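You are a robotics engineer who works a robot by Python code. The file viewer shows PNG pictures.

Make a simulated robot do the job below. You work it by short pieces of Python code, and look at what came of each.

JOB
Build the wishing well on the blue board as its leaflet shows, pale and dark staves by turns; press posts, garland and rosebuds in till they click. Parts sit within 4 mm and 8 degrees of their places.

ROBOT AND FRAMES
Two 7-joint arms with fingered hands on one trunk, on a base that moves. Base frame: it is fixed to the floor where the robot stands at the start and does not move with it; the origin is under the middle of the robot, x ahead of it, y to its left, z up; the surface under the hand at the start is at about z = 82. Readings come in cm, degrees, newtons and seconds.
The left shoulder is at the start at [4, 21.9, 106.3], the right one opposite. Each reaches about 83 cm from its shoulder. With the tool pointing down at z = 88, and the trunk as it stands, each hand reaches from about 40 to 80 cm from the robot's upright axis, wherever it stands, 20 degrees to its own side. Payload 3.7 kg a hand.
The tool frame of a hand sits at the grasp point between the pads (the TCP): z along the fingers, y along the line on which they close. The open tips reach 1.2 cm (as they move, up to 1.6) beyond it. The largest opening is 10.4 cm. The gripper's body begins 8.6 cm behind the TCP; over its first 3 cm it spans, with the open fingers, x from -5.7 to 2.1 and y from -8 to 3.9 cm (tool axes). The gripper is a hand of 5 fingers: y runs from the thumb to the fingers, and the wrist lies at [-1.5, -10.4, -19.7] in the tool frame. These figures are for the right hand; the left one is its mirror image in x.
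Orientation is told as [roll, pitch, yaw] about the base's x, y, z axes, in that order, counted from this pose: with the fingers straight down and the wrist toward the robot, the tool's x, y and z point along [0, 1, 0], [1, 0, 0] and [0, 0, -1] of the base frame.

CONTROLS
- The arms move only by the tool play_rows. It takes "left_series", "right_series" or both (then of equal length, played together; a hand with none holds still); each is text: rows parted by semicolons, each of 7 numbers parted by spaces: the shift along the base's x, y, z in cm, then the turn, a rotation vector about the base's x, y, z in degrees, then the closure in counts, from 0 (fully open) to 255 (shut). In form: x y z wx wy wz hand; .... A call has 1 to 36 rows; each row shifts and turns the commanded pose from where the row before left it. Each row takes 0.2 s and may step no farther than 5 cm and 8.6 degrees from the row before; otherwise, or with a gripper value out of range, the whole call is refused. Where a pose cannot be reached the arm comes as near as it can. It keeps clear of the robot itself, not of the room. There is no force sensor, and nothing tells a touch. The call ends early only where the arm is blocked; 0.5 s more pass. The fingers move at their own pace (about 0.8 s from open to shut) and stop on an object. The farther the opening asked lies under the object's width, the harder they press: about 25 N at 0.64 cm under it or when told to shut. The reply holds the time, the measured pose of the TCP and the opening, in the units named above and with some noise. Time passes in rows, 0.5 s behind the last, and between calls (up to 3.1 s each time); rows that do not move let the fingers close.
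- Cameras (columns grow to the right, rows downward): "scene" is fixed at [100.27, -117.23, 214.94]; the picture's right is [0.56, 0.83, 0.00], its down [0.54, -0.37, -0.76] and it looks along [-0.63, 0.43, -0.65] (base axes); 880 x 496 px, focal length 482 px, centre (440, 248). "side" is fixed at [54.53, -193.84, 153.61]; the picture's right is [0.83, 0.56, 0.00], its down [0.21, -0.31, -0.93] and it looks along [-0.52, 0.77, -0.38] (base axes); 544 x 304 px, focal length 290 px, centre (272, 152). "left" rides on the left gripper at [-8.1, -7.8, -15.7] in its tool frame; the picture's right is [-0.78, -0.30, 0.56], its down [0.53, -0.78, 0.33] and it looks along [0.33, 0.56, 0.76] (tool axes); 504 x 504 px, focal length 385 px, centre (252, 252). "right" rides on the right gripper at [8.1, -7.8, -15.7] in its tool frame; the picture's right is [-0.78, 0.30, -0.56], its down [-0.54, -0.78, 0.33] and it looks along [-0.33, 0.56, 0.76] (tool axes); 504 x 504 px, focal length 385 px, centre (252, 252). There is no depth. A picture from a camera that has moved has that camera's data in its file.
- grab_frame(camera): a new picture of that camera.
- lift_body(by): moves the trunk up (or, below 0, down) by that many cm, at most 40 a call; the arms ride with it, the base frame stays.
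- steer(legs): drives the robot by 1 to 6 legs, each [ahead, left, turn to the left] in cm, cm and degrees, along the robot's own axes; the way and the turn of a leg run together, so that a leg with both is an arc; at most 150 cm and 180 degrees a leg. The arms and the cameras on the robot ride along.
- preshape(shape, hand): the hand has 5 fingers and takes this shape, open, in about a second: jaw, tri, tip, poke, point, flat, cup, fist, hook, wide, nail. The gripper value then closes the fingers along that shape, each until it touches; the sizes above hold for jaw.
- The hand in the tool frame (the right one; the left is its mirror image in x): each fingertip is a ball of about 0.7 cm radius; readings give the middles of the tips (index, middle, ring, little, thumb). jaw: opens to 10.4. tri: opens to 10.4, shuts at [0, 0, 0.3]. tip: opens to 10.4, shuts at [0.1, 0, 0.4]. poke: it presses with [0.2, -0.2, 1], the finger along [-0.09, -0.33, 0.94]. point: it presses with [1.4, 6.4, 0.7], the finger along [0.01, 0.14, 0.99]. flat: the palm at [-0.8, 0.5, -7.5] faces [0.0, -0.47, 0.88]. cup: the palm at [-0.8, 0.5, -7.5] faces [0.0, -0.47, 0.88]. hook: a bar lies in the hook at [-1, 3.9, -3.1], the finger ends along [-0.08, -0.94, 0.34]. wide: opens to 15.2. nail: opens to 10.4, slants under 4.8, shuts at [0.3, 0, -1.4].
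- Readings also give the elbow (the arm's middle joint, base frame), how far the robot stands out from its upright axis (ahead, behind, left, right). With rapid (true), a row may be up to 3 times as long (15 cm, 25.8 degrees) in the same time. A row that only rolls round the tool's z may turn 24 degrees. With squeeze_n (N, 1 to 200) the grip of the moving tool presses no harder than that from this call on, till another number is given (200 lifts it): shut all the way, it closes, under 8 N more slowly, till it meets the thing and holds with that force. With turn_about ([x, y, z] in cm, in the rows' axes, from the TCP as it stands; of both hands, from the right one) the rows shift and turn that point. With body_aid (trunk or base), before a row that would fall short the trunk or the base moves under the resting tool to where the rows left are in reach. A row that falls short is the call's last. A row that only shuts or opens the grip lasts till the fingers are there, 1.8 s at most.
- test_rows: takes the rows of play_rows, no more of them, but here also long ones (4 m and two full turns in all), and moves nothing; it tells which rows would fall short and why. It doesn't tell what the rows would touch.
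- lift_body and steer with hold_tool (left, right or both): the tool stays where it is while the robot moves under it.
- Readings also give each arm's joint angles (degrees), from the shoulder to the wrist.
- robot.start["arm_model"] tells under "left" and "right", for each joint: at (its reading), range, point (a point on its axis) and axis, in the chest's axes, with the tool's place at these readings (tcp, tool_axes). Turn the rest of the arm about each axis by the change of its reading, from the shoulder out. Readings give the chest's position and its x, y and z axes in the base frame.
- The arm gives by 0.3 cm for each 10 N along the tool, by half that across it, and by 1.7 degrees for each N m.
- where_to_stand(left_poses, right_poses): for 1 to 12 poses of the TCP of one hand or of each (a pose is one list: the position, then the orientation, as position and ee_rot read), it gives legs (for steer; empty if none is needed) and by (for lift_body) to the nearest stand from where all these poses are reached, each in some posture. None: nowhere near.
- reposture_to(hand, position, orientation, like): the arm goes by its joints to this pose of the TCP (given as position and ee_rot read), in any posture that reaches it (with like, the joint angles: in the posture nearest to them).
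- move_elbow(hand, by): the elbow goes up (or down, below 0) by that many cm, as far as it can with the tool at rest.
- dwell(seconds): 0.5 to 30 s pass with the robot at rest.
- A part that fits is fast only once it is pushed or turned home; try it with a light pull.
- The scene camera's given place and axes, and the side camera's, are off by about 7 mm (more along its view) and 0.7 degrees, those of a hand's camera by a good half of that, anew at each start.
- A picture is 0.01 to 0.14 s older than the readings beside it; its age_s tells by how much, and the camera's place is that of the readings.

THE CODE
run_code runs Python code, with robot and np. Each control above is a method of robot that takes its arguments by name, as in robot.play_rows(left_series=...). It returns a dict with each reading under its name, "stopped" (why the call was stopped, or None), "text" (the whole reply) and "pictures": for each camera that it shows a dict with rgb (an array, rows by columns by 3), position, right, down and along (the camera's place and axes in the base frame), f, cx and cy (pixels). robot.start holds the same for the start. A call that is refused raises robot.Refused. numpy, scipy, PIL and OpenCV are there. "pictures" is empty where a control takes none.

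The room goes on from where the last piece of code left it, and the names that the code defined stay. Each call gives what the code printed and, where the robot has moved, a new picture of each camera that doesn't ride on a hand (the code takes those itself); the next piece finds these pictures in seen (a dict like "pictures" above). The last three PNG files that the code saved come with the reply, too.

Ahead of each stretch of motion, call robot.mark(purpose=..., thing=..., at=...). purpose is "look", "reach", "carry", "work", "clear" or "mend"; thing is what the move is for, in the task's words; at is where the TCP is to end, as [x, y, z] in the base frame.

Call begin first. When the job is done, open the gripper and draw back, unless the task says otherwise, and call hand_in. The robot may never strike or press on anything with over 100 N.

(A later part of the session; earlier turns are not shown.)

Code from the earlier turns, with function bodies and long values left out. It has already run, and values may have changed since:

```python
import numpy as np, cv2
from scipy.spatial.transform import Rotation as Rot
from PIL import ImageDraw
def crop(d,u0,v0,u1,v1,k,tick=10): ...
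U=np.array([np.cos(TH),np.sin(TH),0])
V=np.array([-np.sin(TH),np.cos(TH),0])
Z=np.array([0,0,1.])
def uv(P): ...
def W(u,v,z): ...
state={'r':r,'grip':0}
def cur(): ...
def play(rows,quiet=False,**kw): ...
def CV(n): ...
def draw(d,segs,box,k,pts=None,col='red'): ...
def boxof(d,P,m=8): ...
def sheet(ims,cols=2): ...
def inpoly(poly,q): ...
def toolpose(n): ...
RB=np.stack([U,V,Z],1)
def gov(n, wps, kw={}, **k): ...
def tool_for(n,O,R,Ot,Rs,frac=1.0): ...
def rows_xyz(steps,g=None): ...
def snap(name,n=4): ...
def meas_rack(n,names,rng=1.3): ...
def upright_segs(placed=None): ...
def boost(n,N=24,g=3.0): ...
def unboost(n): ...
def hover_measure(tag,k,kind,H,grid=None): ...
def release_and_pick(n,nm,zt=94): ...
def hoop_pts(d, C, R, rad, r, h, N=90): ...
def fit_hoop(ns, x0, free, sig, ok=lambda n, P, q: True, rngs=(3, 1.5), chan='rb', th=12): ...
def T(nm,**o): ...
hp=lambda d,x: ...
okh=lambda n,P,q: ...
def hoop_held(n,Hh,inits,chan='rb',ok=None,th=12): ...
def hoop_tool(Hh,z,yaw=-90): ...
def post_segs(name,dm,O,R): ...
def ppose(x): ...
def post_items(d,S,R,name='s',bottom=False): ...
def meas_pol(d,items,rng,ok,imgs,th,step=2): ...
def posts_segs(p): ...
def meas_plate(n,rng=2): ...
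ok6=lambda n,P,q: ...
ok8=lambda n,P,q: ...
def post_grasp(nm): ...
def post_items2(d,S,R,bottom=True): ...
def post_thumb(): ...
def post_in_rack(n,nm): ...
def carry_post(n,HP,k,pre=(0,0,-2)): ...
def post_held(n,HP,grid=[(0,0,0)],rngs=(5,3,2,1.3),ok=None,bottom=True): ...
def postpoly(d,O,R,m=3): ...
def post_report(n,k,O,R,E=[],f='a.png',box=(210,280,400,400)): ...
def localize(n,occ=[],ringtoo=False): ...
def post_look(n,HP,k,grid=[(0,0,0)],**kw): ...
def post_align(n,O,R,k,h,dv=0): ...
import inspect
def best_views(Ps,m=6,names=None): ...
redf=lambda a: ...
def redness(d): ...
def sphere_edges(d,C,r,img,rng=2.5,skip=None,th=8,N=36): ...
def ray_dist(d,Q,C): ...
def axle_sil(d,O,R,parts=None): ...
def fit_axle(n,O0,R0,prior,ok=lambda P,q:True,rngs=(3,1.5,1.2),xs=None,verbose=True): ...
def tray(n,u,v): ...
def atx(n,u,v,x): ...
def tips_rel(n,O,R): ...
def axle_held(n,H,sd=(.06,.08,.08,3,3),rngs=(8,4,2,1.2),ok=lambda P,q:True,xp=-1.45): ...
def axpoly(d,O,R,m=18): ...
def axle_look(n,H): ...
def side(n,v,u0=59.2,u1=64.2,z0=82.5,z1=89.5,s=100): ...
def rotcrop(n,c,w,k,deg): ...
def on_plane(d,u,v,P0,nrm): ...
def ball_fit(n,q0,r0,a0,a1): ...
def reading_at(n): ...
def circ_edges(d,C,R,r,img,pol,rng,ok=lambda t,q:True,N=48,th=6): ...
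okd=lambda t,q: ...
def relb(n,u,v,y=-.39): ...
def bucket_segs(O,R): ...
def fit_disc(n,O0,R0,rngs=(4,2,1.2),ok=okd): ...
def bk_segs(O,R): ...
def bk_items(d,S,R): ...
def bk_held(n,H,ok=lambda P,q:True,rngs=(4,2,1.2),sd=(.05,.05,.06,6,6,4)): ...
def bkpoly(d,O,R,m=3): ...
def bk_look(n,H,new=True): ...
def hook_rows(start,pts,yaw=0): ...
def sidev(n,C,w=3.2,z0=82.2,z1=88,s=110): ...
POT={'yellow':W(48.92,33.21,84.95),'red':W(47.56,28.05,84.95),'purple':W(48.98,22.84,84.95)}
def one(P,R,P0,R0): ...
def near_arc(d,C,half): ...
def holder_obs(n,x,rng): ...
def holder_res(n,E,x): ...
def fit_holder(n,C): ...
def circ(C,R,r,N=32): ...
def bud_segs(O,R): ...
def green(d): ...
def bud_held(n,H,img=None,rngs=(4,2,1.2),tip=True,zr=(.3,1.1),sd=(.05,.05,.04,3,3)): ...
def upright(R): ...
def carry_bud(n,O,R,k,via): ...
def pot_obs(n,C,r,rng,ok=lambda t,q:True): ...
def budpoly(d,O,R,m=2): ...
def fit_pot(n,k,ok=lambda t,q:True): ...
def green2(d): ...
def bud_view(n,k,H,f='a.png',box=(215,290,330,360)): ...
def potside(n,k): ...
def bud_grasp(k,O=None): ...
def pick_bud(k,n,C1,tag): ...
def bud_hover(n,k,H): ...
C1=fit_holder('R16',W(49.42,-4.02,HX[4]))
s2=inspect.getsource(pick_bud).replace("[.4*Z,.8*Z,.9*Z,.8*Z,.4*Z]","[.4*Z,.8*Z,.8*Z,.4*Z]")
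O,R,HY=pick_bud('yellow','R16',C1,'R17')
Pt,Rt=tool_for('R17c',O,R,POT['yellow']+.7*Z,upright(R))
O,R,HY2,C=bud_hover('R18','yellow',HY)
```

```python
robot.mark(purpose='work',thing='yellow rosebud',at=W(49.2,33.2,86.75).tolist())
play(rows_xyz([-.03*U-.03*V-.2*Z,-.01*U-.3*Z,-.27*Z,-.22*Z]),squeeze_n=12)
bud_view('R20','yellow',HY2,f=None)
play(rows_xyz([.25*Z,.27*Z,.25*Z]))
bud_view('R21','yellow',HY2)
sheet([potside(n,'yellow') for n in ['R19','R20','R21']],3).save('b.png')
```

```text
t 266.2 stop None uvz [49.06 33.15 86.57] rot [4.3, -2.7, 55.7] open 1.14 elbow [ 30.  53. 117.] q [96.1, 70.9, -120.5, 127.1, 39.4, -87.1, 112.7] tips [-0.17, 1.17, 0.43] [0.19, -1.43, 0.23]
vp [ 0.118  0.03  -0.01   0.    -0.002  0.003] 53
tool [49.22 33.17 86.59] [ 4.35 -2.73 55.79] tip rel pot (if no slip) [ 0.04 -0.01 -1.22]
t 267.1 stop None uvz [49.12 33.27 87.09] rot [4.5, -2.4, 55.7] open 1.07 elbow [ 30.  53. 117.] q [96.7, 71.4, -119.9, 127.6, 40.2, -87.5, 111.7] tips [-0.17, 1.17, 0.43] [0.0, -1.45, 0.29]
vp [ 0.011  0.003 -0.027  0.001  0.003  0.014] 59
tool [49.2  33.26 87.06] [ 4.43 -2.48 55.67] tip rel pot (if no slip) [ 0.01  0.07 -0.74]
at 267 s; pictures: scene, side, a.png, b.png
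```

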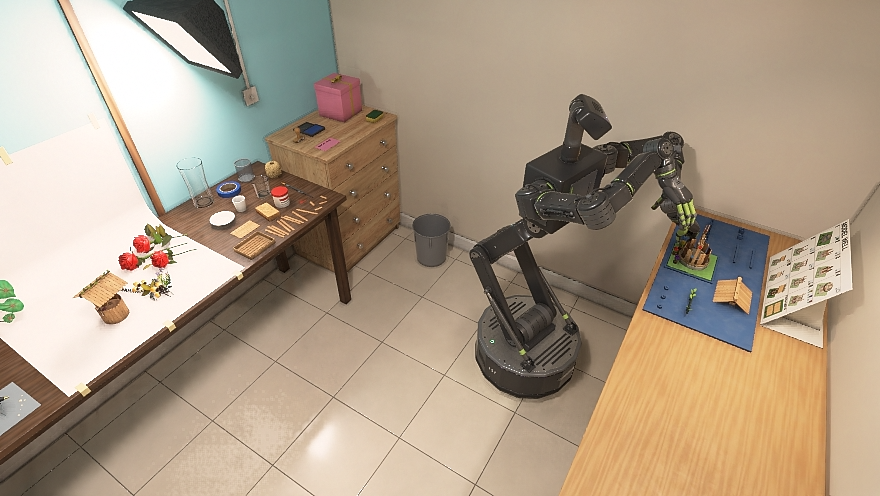

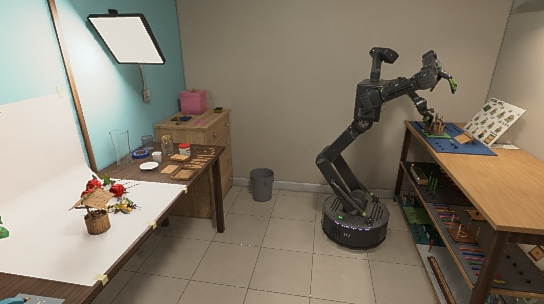

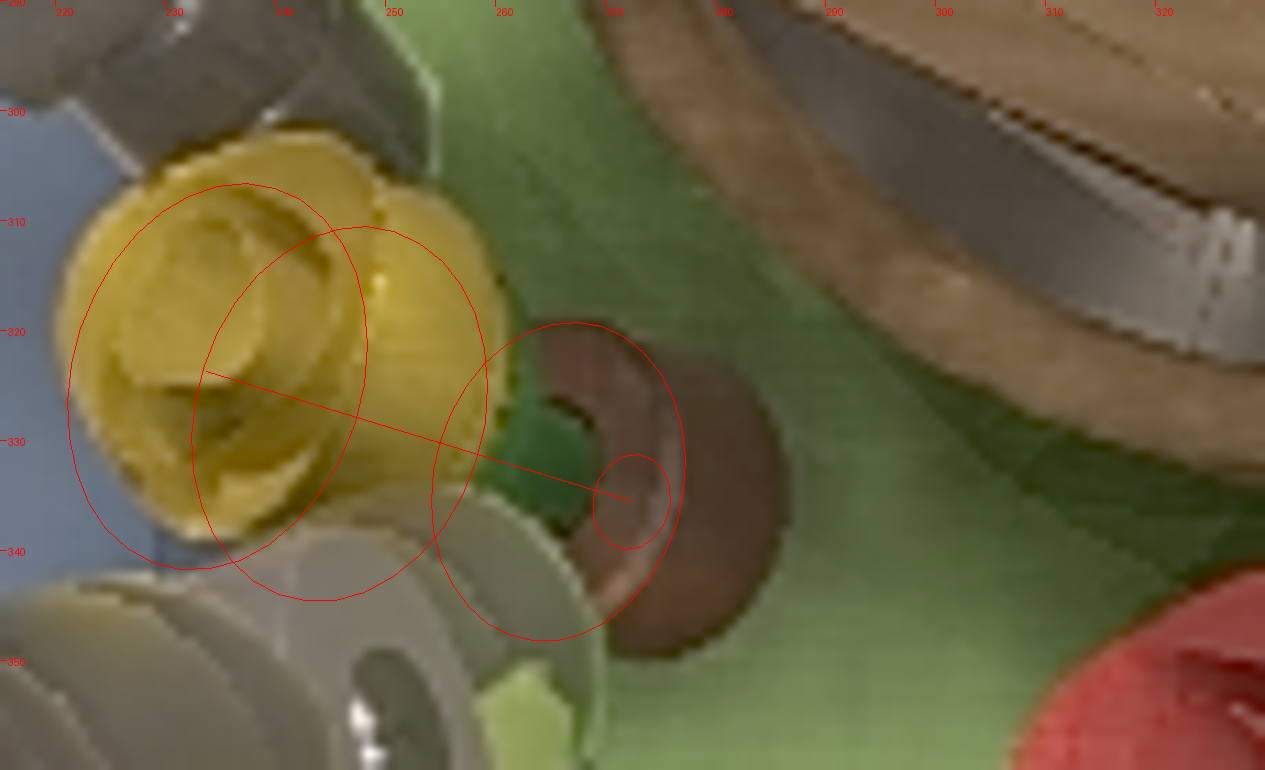

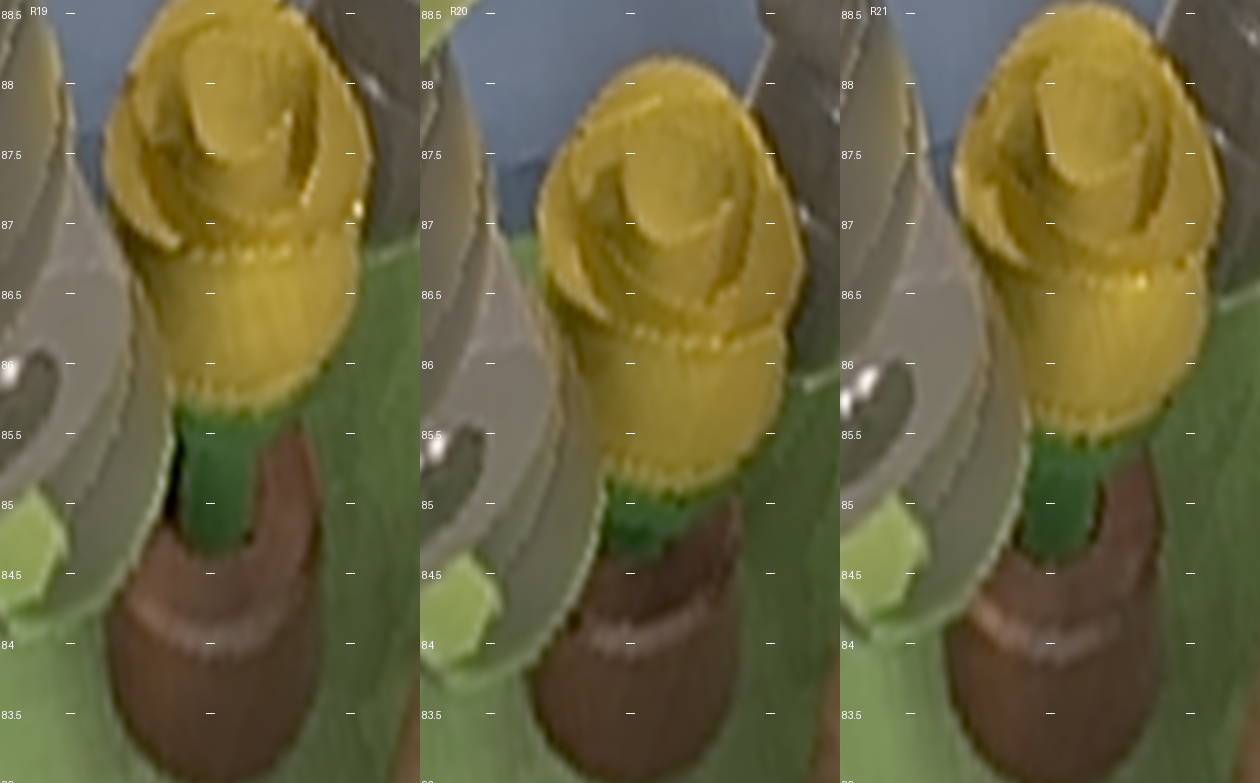

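```python
robot.mark(purpose='mend',thing='yellow rosebud',at=W(49.1,33.2,86.7).tolist())
play(rows_xyz([.4*Z,.6*Z,.4*Z]))
snap('R22',8);d=CV('R22');Pt,Rt=toolpose('R22');O,R=Pt+Rt@HY2[0],Rt@HY2[1]
localize('R22',[budpoly(d,O,R,14),[(180,280),(272,280),(272,370),(180,370)]]);d=CV('R22');Pt,Rt=toolpose('R22');O,R=Pt+Rt@HY2[0],Rt@HY2[1]
def bright(n):
    d=dict(CV(n));d['rgb']=(255*(d['rgb']/255.)**.65).astype(np.uint8);return d
sheet([draw(bright(n),bud_segs(*(lambda P,R:(P+R@HY2[0],R@HY2[1]))(*toolpose(n))),(212,295,305,360),7.5) for n in ['R17c','R18','R21','R22']]).save('a.png')
```

```text
t 268.0 stop None uvz [49.07 33.21 88.45] rot [4.5, -2.4, 55.7] open 1.1 elbow [ 29.  53. 117.] q [101.0, 71.8, -121.6, 128.6, 42.4, -88.4, 110.8] tips [-0.17, 1.17, 0.43] [-0.25, -1.48, 0.3]
vp [ 0.034  0.012 -0.007  0.    -0.001  0.001] 60
at 268 s; pictures: scene, side, a.png
```

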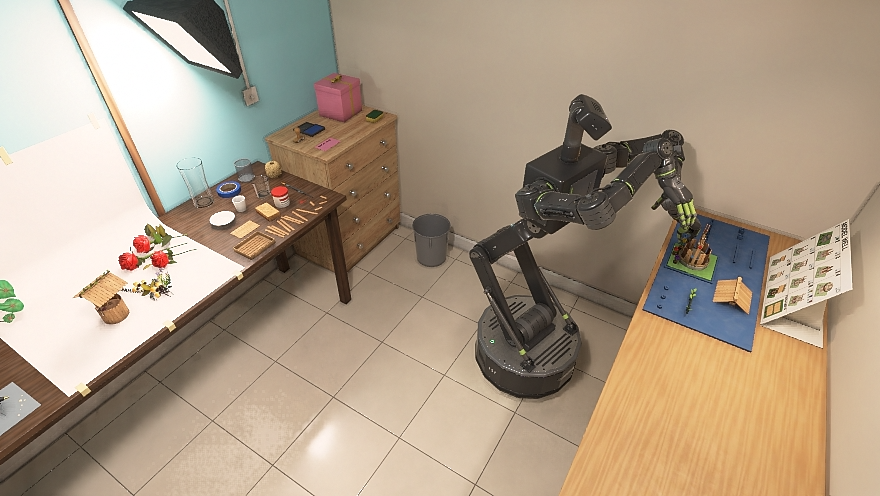

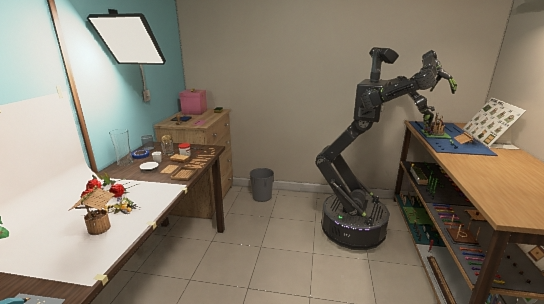

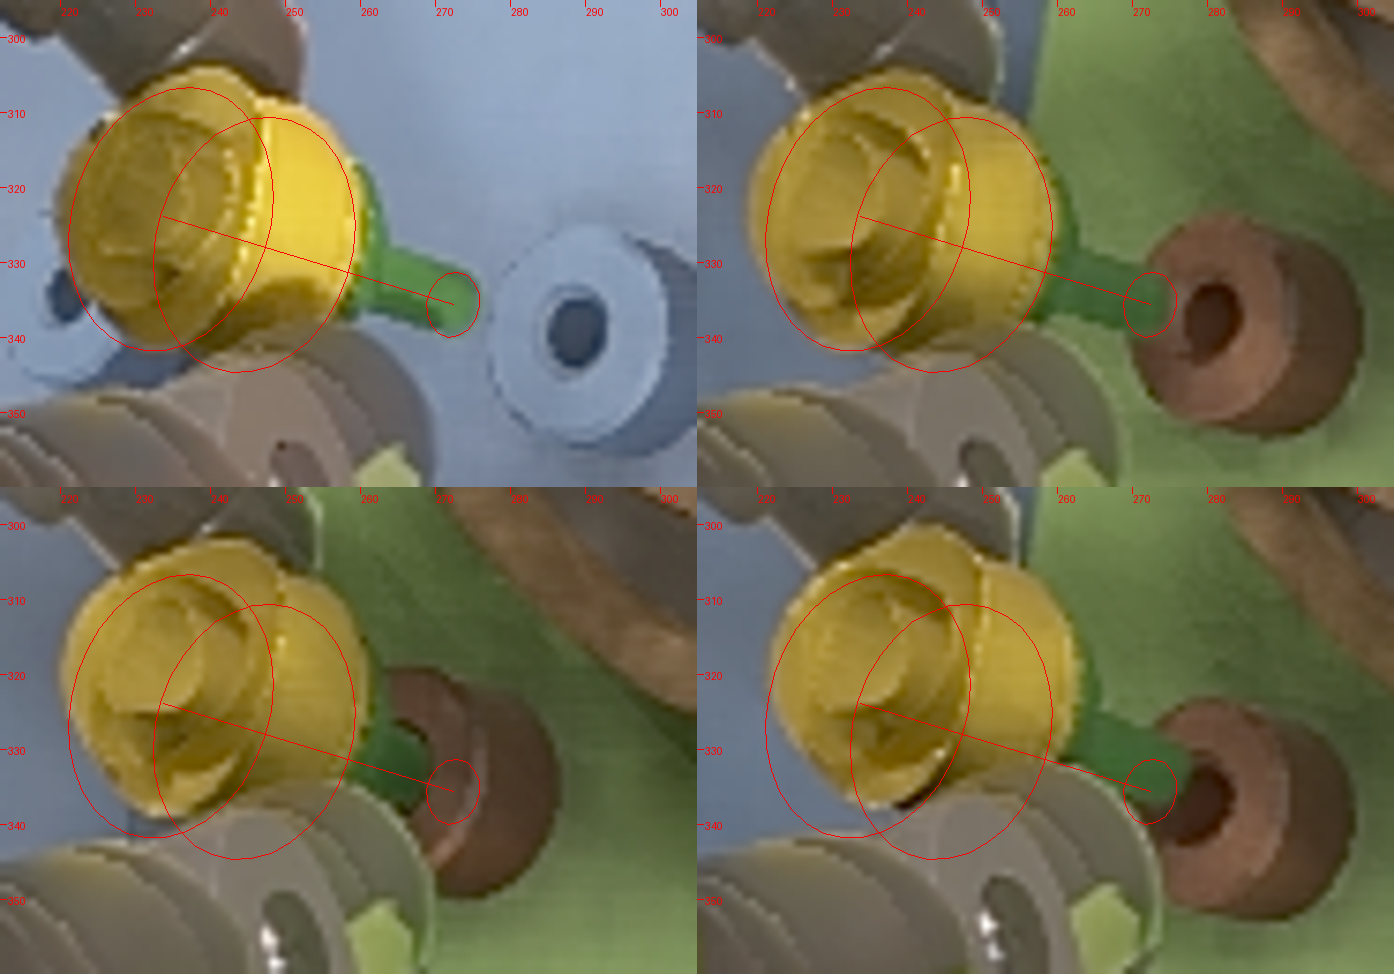

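```python
def head_shift(n0,n1,box=(222,310,246,338)):
    a=CV(n0)['rgb'].astype(np.float32);b=CV(n1)['rgb'].astype(np.float32);f=lambda a:cv2.resize(np.log(a[...,0]+10),None,fx=4,fy=4,interpolation=cv2.INTER_CUBIC)
    A,B=f(a),f(b);tp=A[box[1]*4:box[3]*4,box[0]*4:box[2]*4];m=32;S=cv2.matchTemplate(B[box[1]*4-m:box[3]*4+m,box[0]*4-m:box[2]*4+m],tp,cv2.TM_CCOEFF_NORMED);i=np.unravel_index(S.argmax(),S.shape);return (np.array(i[::-1])-m)/4,S.max().round(2)
for n in ['R17c','R19','R20','R21','R22']: print(n,head_shift('R18',n))
snap('R23',8);print('now',head_shift('R22','R23'))
H0=(HY2[0]+np.array([-.2,.14,.08]),HY2[1]);d=CV('R22')
O,R,HY3=bud_held('R22',H0,img=green2(d),sd=(.03,.03,.06,3,3));bp=budpoly(d,O,R)
C,E=fit_pot('R22','yellow',lambda t,q:not inpoly(bp,q));Rh=Rot.from_euler('z',24+32,degrees=True).as_matrix()
print('tip rel pot',(RB.T@(O-C)).round(2),'lean (ahead,left) deg',np.degrees(Rh.T@R[:,2])[:2].round(1))
draw(bright('R22'),bud_segs(O,R)+circ(C,RB,.78)+circ(C,RB,.36),(215,295,305,360),14,list(E)+list(state['E'])).save('a.png')
```

```text
R17c (array([0.5 , 0.75]), np.float32(0.43))
R19 (array([ 2.  , -0.25]), np.float32(0.91))
R20 (array([ 0.25, -4.  ]), np.float32(0.85))
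R21 (array([ 2.25, -3.25]), np.float32(0.9))
R22 (array([ 3.75, -4.  ]), np.float32(0.92))
now (array([0., 0.]), np.float32(1.0))
bud 17 slip [ 0.   -0.   -0.01] turn [-0.9  2.1]
pot 34 0.778 [0.03 0.03 0.  ]
tip rel pot [ 0.1  -0.11  0.54] lean (ahead,left) deg [ 1.9 -1.8]
at 268 s; pictures: a.png
```

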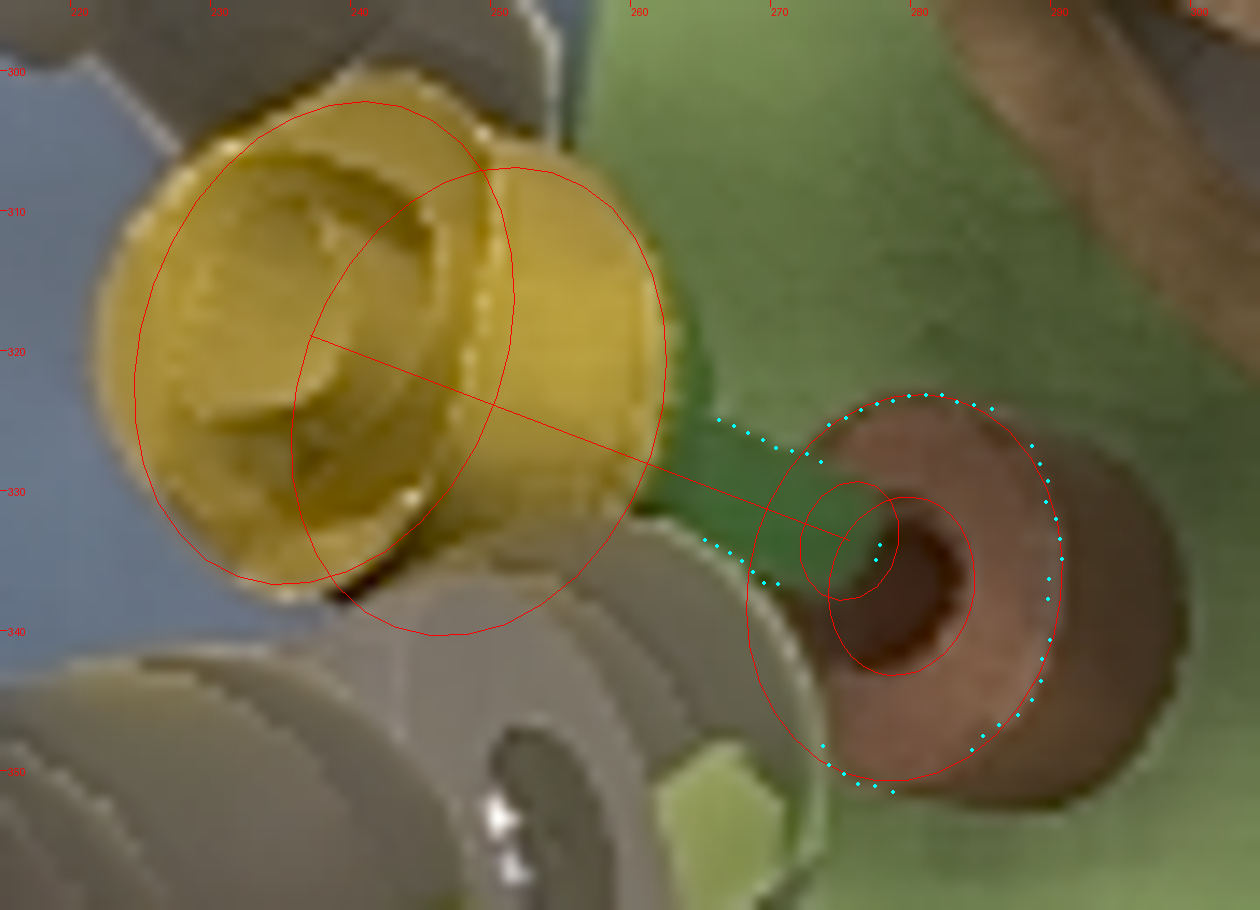

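```python
Rl=Rot.from_rotvec(1.15*Rot.from_matrix(upright(R)@R.T).as_rotvec()).as_matrix()@R
Pt,Rt=tool_for('R22',O,R,C-.55*Z,Rl);P=toolpose('R22')[0]
gov('R22',[([Pt[0],Pt[1],P[2]-.2],Rt,None),(Pt,None,None)],vmax=.5,wmax=3.5,blend=.15,acc=.5)
bud_view('R24','yellow',HY3);print(head_shift('R22','R24'))
sheet([potside(n,'yellow') for n in ['R19','R24']],2).save('b.png')
```

```text
t 269.1 stop None uvz [48.81 33.37 87.45] rot [2.0, -4.4, 55.7] open 1.11 elbow [ 29.  54. 117.] q [98.7, 72.9, -122.4, 130.2, 37.1, -87.3, 114.3] tips [-0.17, 1.11, 0.48] [-0.2, -1.53, 0.32]
vp [ 0.047  0.004  0.03  -0.    -0.006  0.012] 56
tool [48.94 33.33 87.56] [ 2.09 -4.38 55.88] tip rel pot (if no slip) [ 0.03 -0.03 -0.35]
(array([-0.5, -0.5]), np.float32(0.94))
at 269 s; pictures: scene, side, a.png, b.png
```

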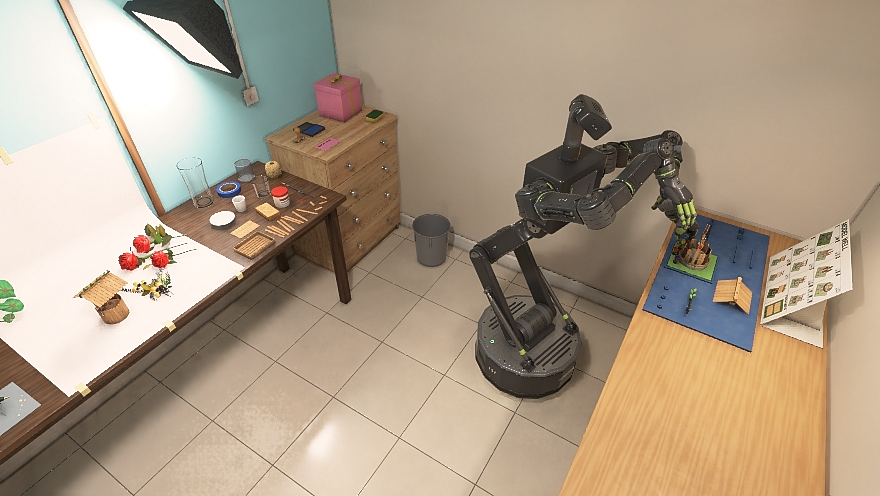

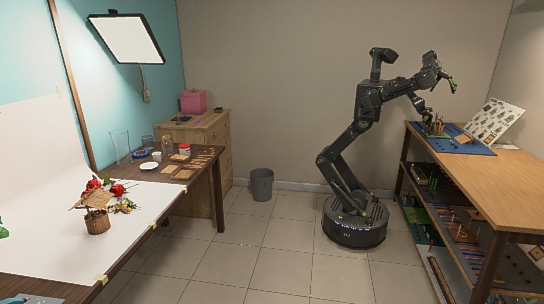

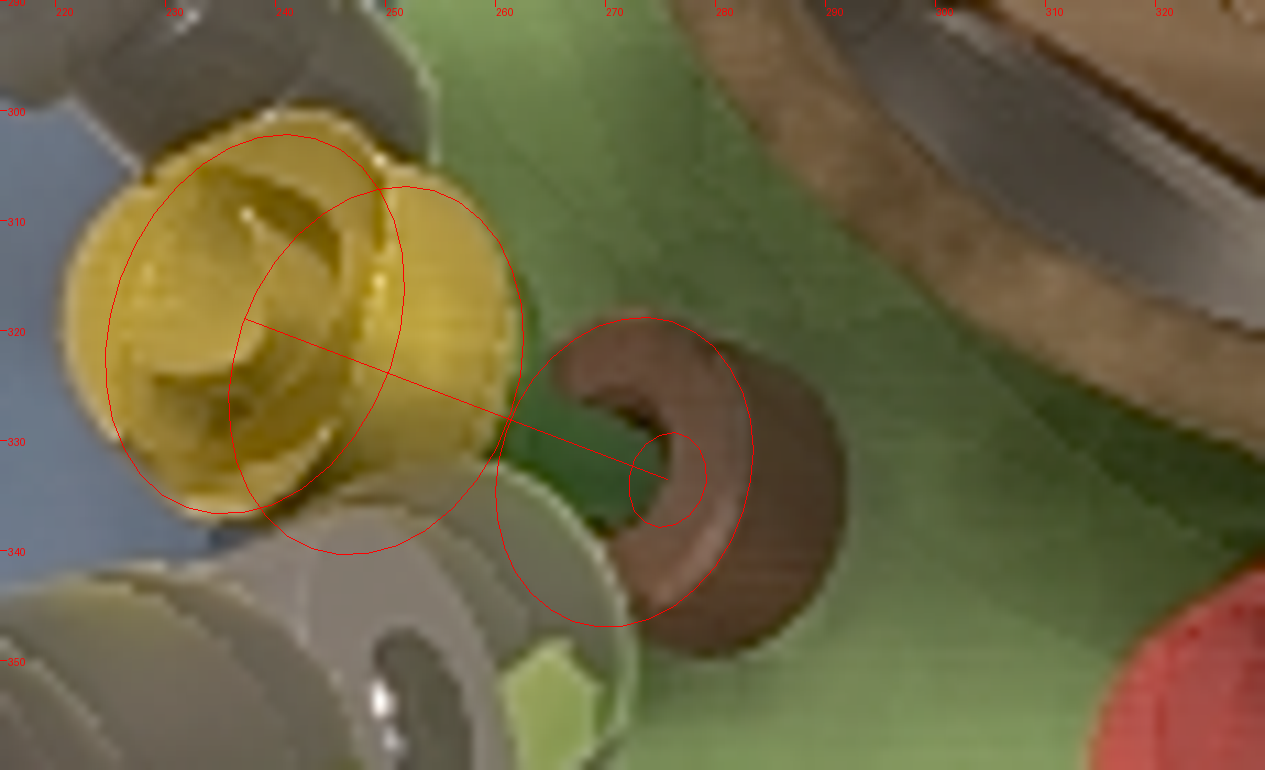

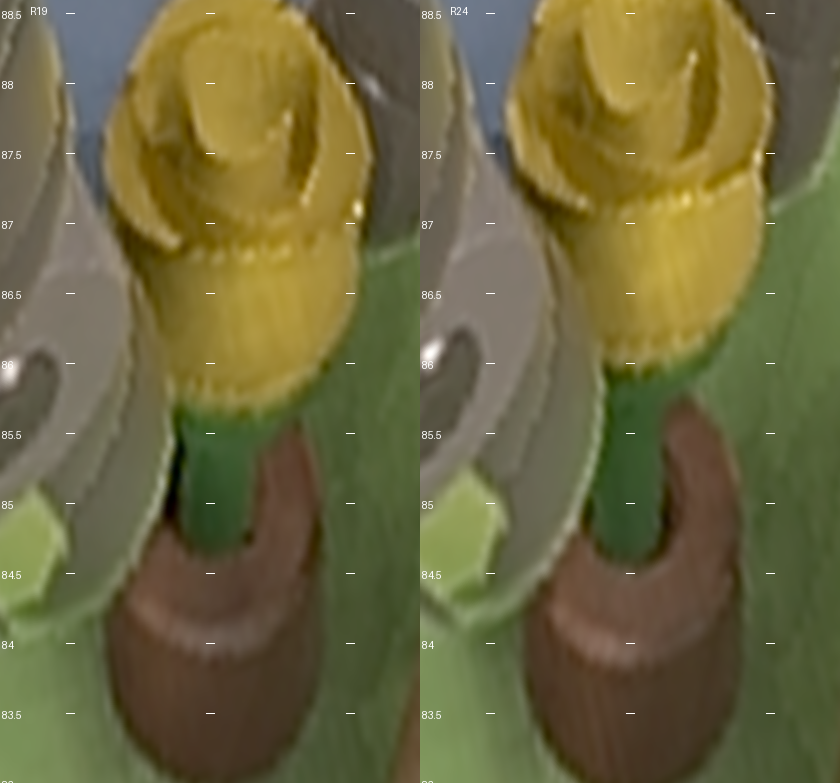

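```python
robot.mark(purpose='work',thing='yellow rosebud',at=W(48.9,33.33,86.8).tolist())
play(rows_xyz([-.02*U-.25*Z,-.02*U-.3*Z,-.01*U-.3*Z,-.25*Z]))
bud_view('R25','yellow',HY3);print(head_shift('R24','R25'))
sheet([potside(n,'yellow') for n in ['R20','R24','R25']],3).save('b.png')
```

```text
t 270.2 stop None uvz [48.75 33.31 86.63] rot [2.0, -4.6, 55.9] open 1.1 elbow [ 29.  53. 117.] q [97.0, 72.4, -122.8, 129.5, 35.5, -86.6, 115.6] tips [-0.17, 1.11, 0.48] [-0.2, -1.4, 0.17]
vp [ 0.05   0.047 -0.013  0.002  0.002  0.005] 59
tool [48.92 33.36 86.61] [ 2.03 -4.54 56.  ] tip rel pot (if no slip) [ 0.02 -0.   -1.3 ]
(array([-1.5, -1. ]), np.float32(0.92))
at 270 s; pictures: scene, side, a.png, b.png
```

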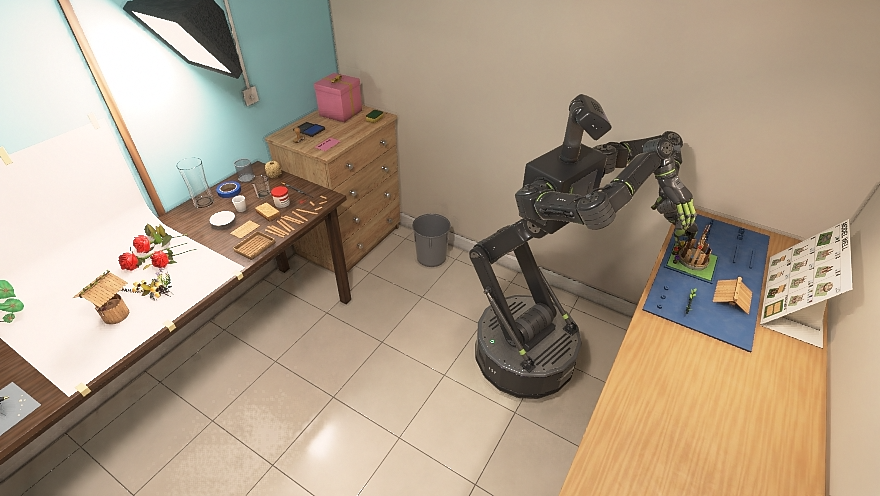

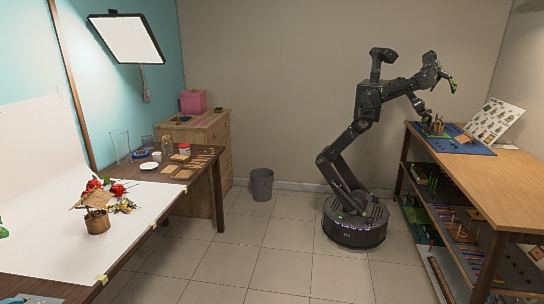

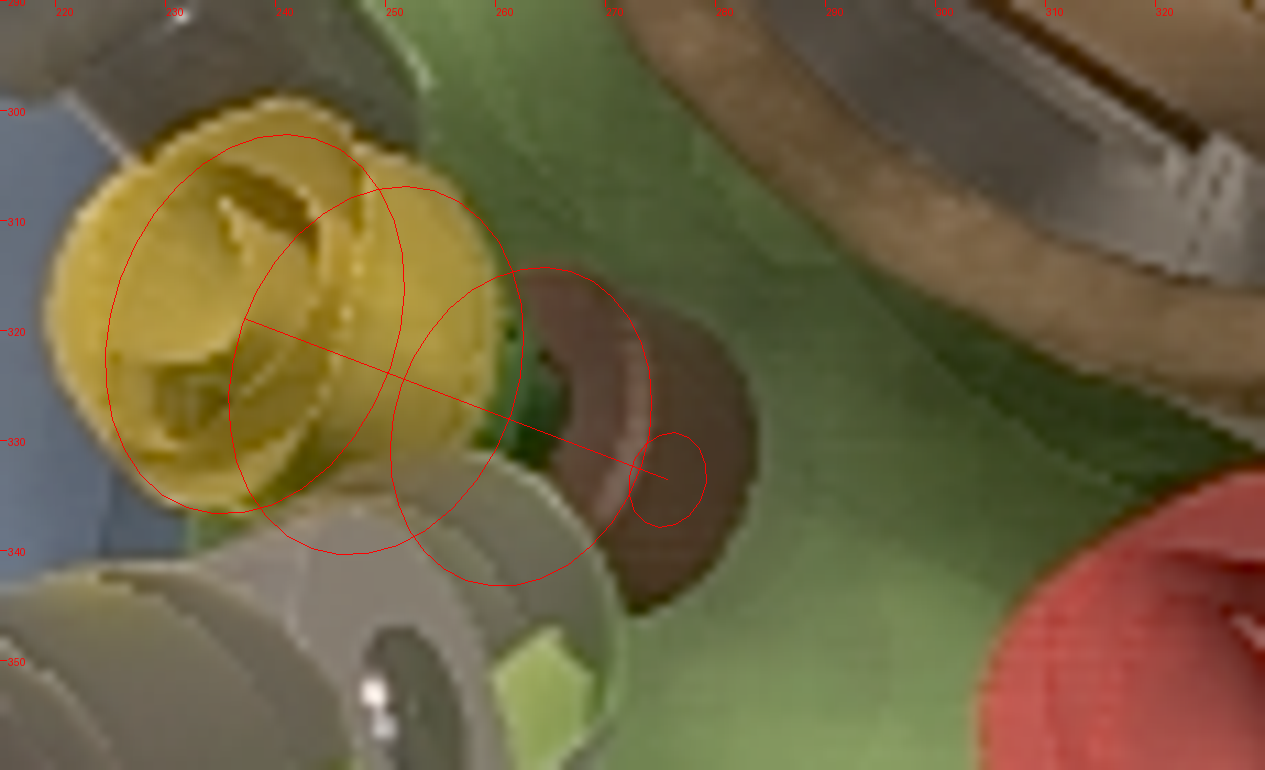

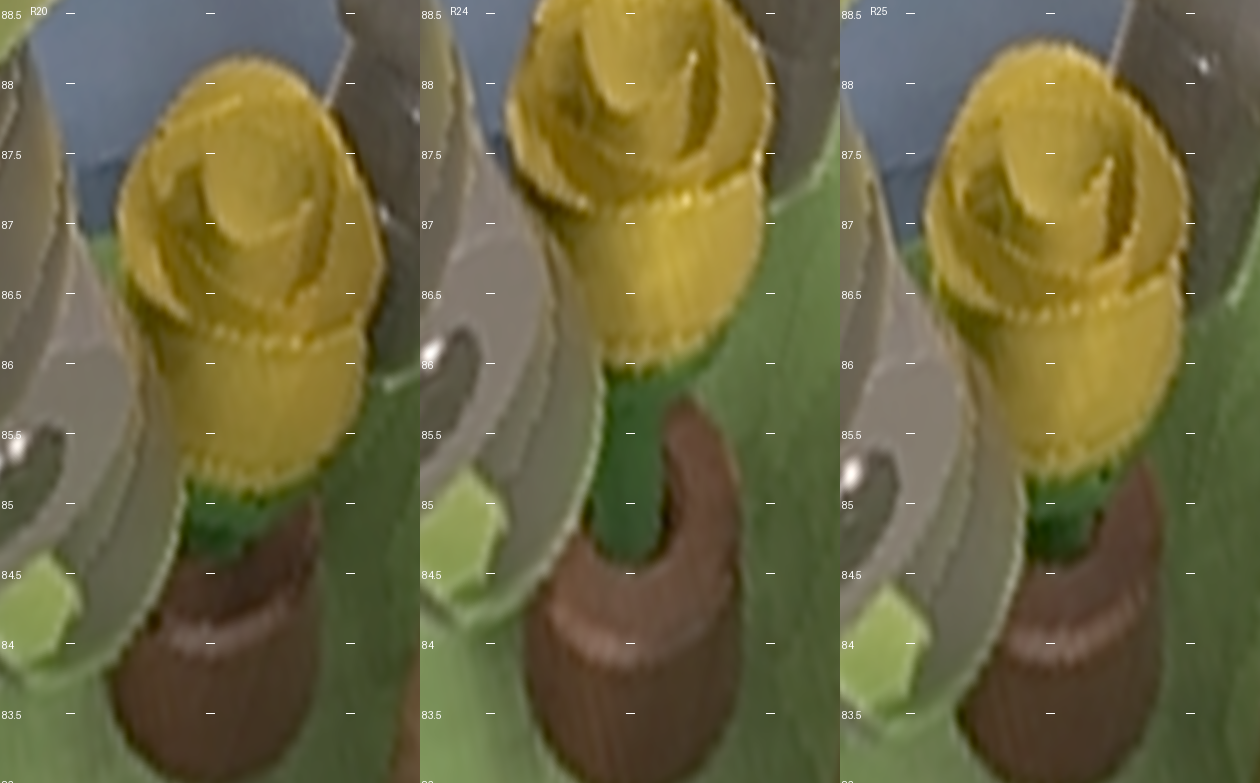

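```python
play(rows_xyz([.22*Z,.22*Z,.2*Z]))
bud_view('R26','yellow',HY3);print(head_shift('R25','R26'))
sheet([potside(n,'yellow') for n in ['R21','R25','R26']],3).save('b.png')
```

```text
t 271.0 stop None uvz [48.82 33.4  86.74] rot [2.2, -4.3, 55.7] open 1.1 elbow [ 29.  53. 117.] q [97.3, 72.6, -122.6, 129.7, 36.0, -86.8, 115.0] tips [-0.06, 1.2, 0.45] [-0.15, -1.39, 0.33]
vp [ 0.055  0.011 -0.002  0.    -0.002 -0.001] 55
tool [48.92 33.36 86.75] [ 2.23 -4.32 55.76] tip rel pot (if no slip) [ 0.01  0.   -1.16]
(array([1.25, 1.  ]), np.float32(0.96))
at 271 s; pictures: scene, side, a.png, b.png
```

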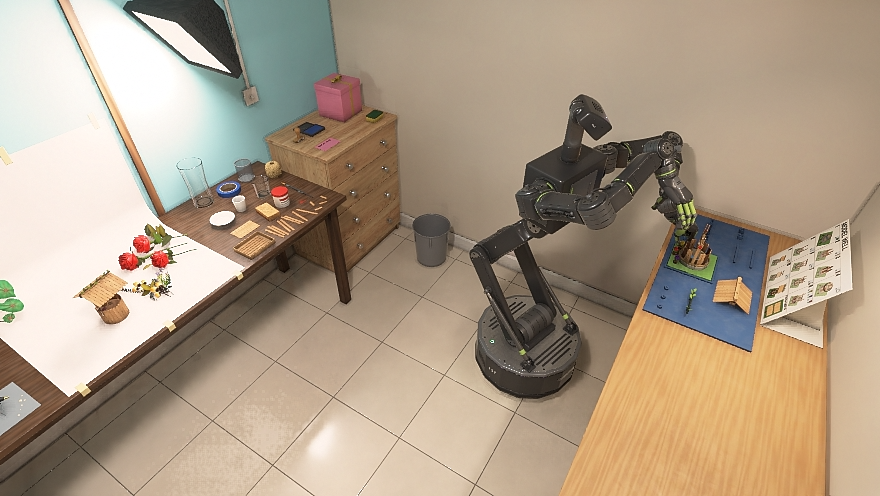

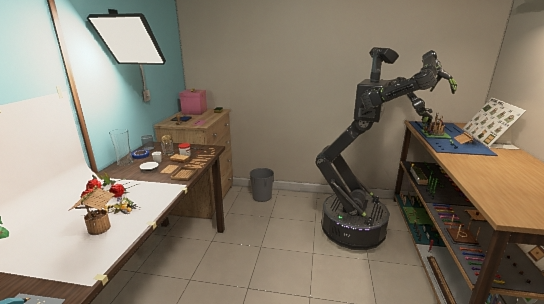

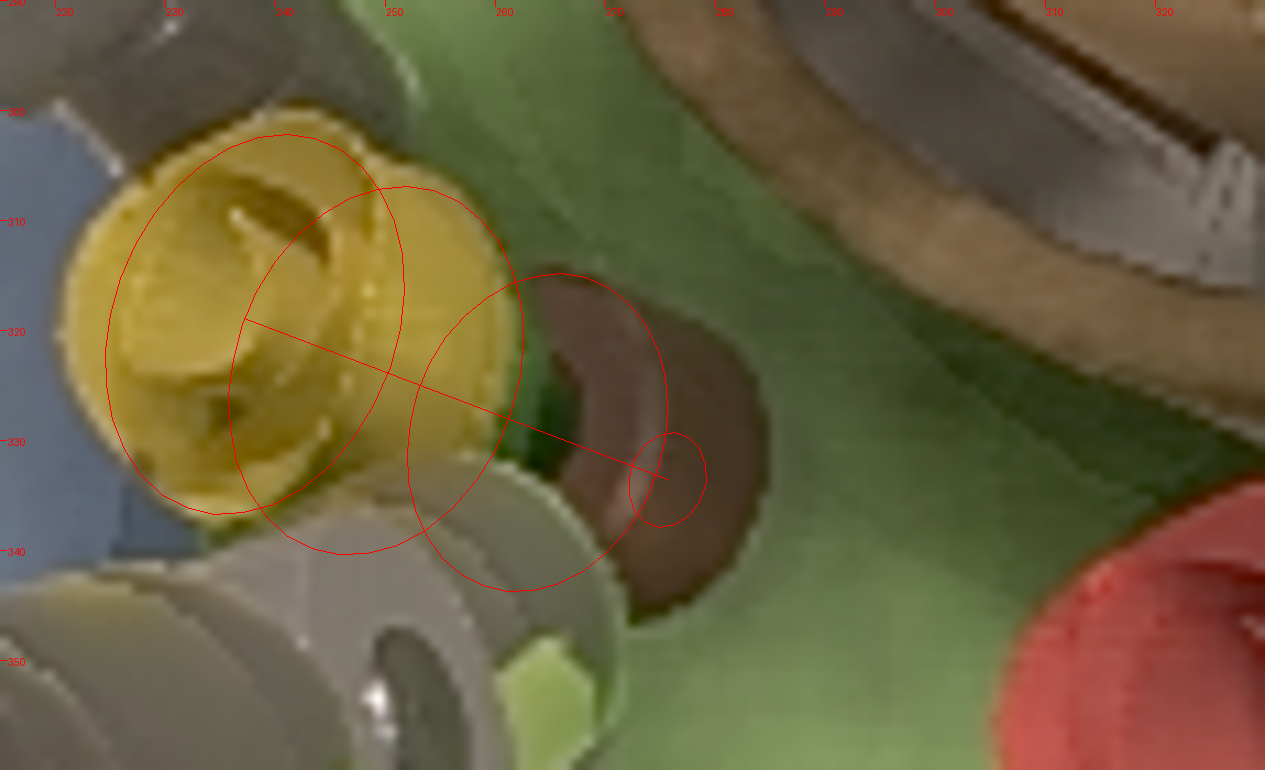

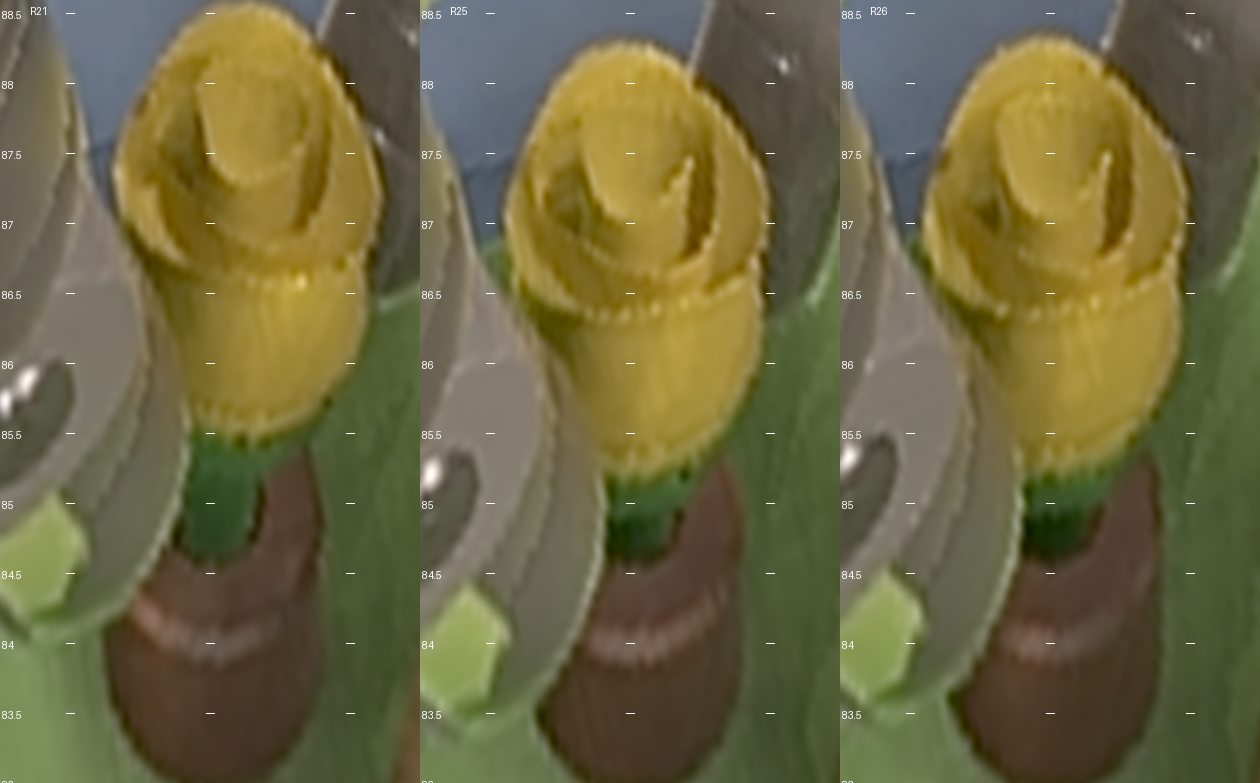

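```python
RF=[W(u,v,z) for u,z in[(65.3,83.1),(71.3,88),(77.3,83.1)] for v in(9.2,22.3)]
print(best_views(RF[:4],m=3))
def roofcrop(n,size=700,g=.7,P=RF):
    d=dict(CV(n));d['rgb']=(255*(d['rgb']/255.)**g).astype(np.uint8);b=boxof(d,P,6);im=crop(d,*b,size/max(b[2]-b[0],b[3]-b[1]));ImageDraw.Draw(im).text((30,20),n+str(uv(d['position']).round(0)),fill='white');return im
def brightg(n,g):
    d=dict(CV(n));d['rgb']=(255*(d['rgb']/255.)**g).astype(np.uint8);return d
sheet([crop(brightg('R16',.6),160,55,230,125,10),crop(brightg('R17a',.6),130,30,210,110,8.75),roofcrop('K1'),roofcrop('K3')]).save('a.png')
sheet([roofcrop(n,g=1) for n in ['X11','X13','H4','H9']]).save('b.png')
```

```text
[(29.5, 'I9', [285.0, 150.0]), (31.3, 'H9', [303.0, 168.0]), (31.4, 'K7', [191.0, 125.0]), (31.5, 'K9', [182.0, 133.0]), (31.6, 'K8', [181.0, 131.0]), (33.1, 'I4', [195.0, 231.0]), (33.8, 'X14', [377.0, 129.0]), (33.9, 'X13', [377.0, 130.0]), (34.6, 'H4', [214.0, 243.0]), (35.3, 'Q1l', [361.0, 171.0]), (35.4, 'Q1k', [361.0, 171.0]), (35.4, 'Q1m', [361.0, 171.0]), (35.4, 'Q1n', [361.0, 170.0]), (36.2, 'Q1j', [364.0, 176.0]), (36.2, 'X12', [386.0, 149.0]), (37.5, 'Q1i', [370.0, 186.0]), (37.8, 'X11', [400.0, 162.0]), (38.1, 'H7', [270.0, 99.0]), (38.1, 'R14', [164.0, 210.0]), (38.1, 'R15', [164.0, 209.0]), (38.3, 'R13', [168.0, 211.0]), (38.5, 'R12', [181.0, 212.0]), (39.4, 'I3', [185.0, 160.0]), (39.8, 'K5', [110.0, 248.0]), (40.6, 'H3b', [198.0, 168.0]), (40.7, 'H3', [194.0, 164.0]), (41.6, 'R17a', [127.0, 120.0]), (41.7, 'Q1h', [392.0, 206.0]), (41.7, 'R17b', [127.0, 121.0]), (42.2, 'R7', [142.0, 254.0]), (42.2, 'R8', [142.0, 254.0]), (42.2, 'R9', [140.0, 254.0]), (42.3, 'K4', [146.0, 263.0]), (42.5, 'R6', [147.0, 255.0]), (42.6, 'R16', [148.0, 137.0]), (42.6, 'R17c', [147.0, 134.0]), (42.8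, 'R5', [159.0, 255.0]), (43.2, 'K6', [169.0, 221.0]), (53.8, 'L0', [335.0, 179.0]), (59.7, 'L1', [415.0, 70.0]), (67.2, 'L2', [429.0, 116.0])]
at 271 s; pictures: a.png, b.png
```

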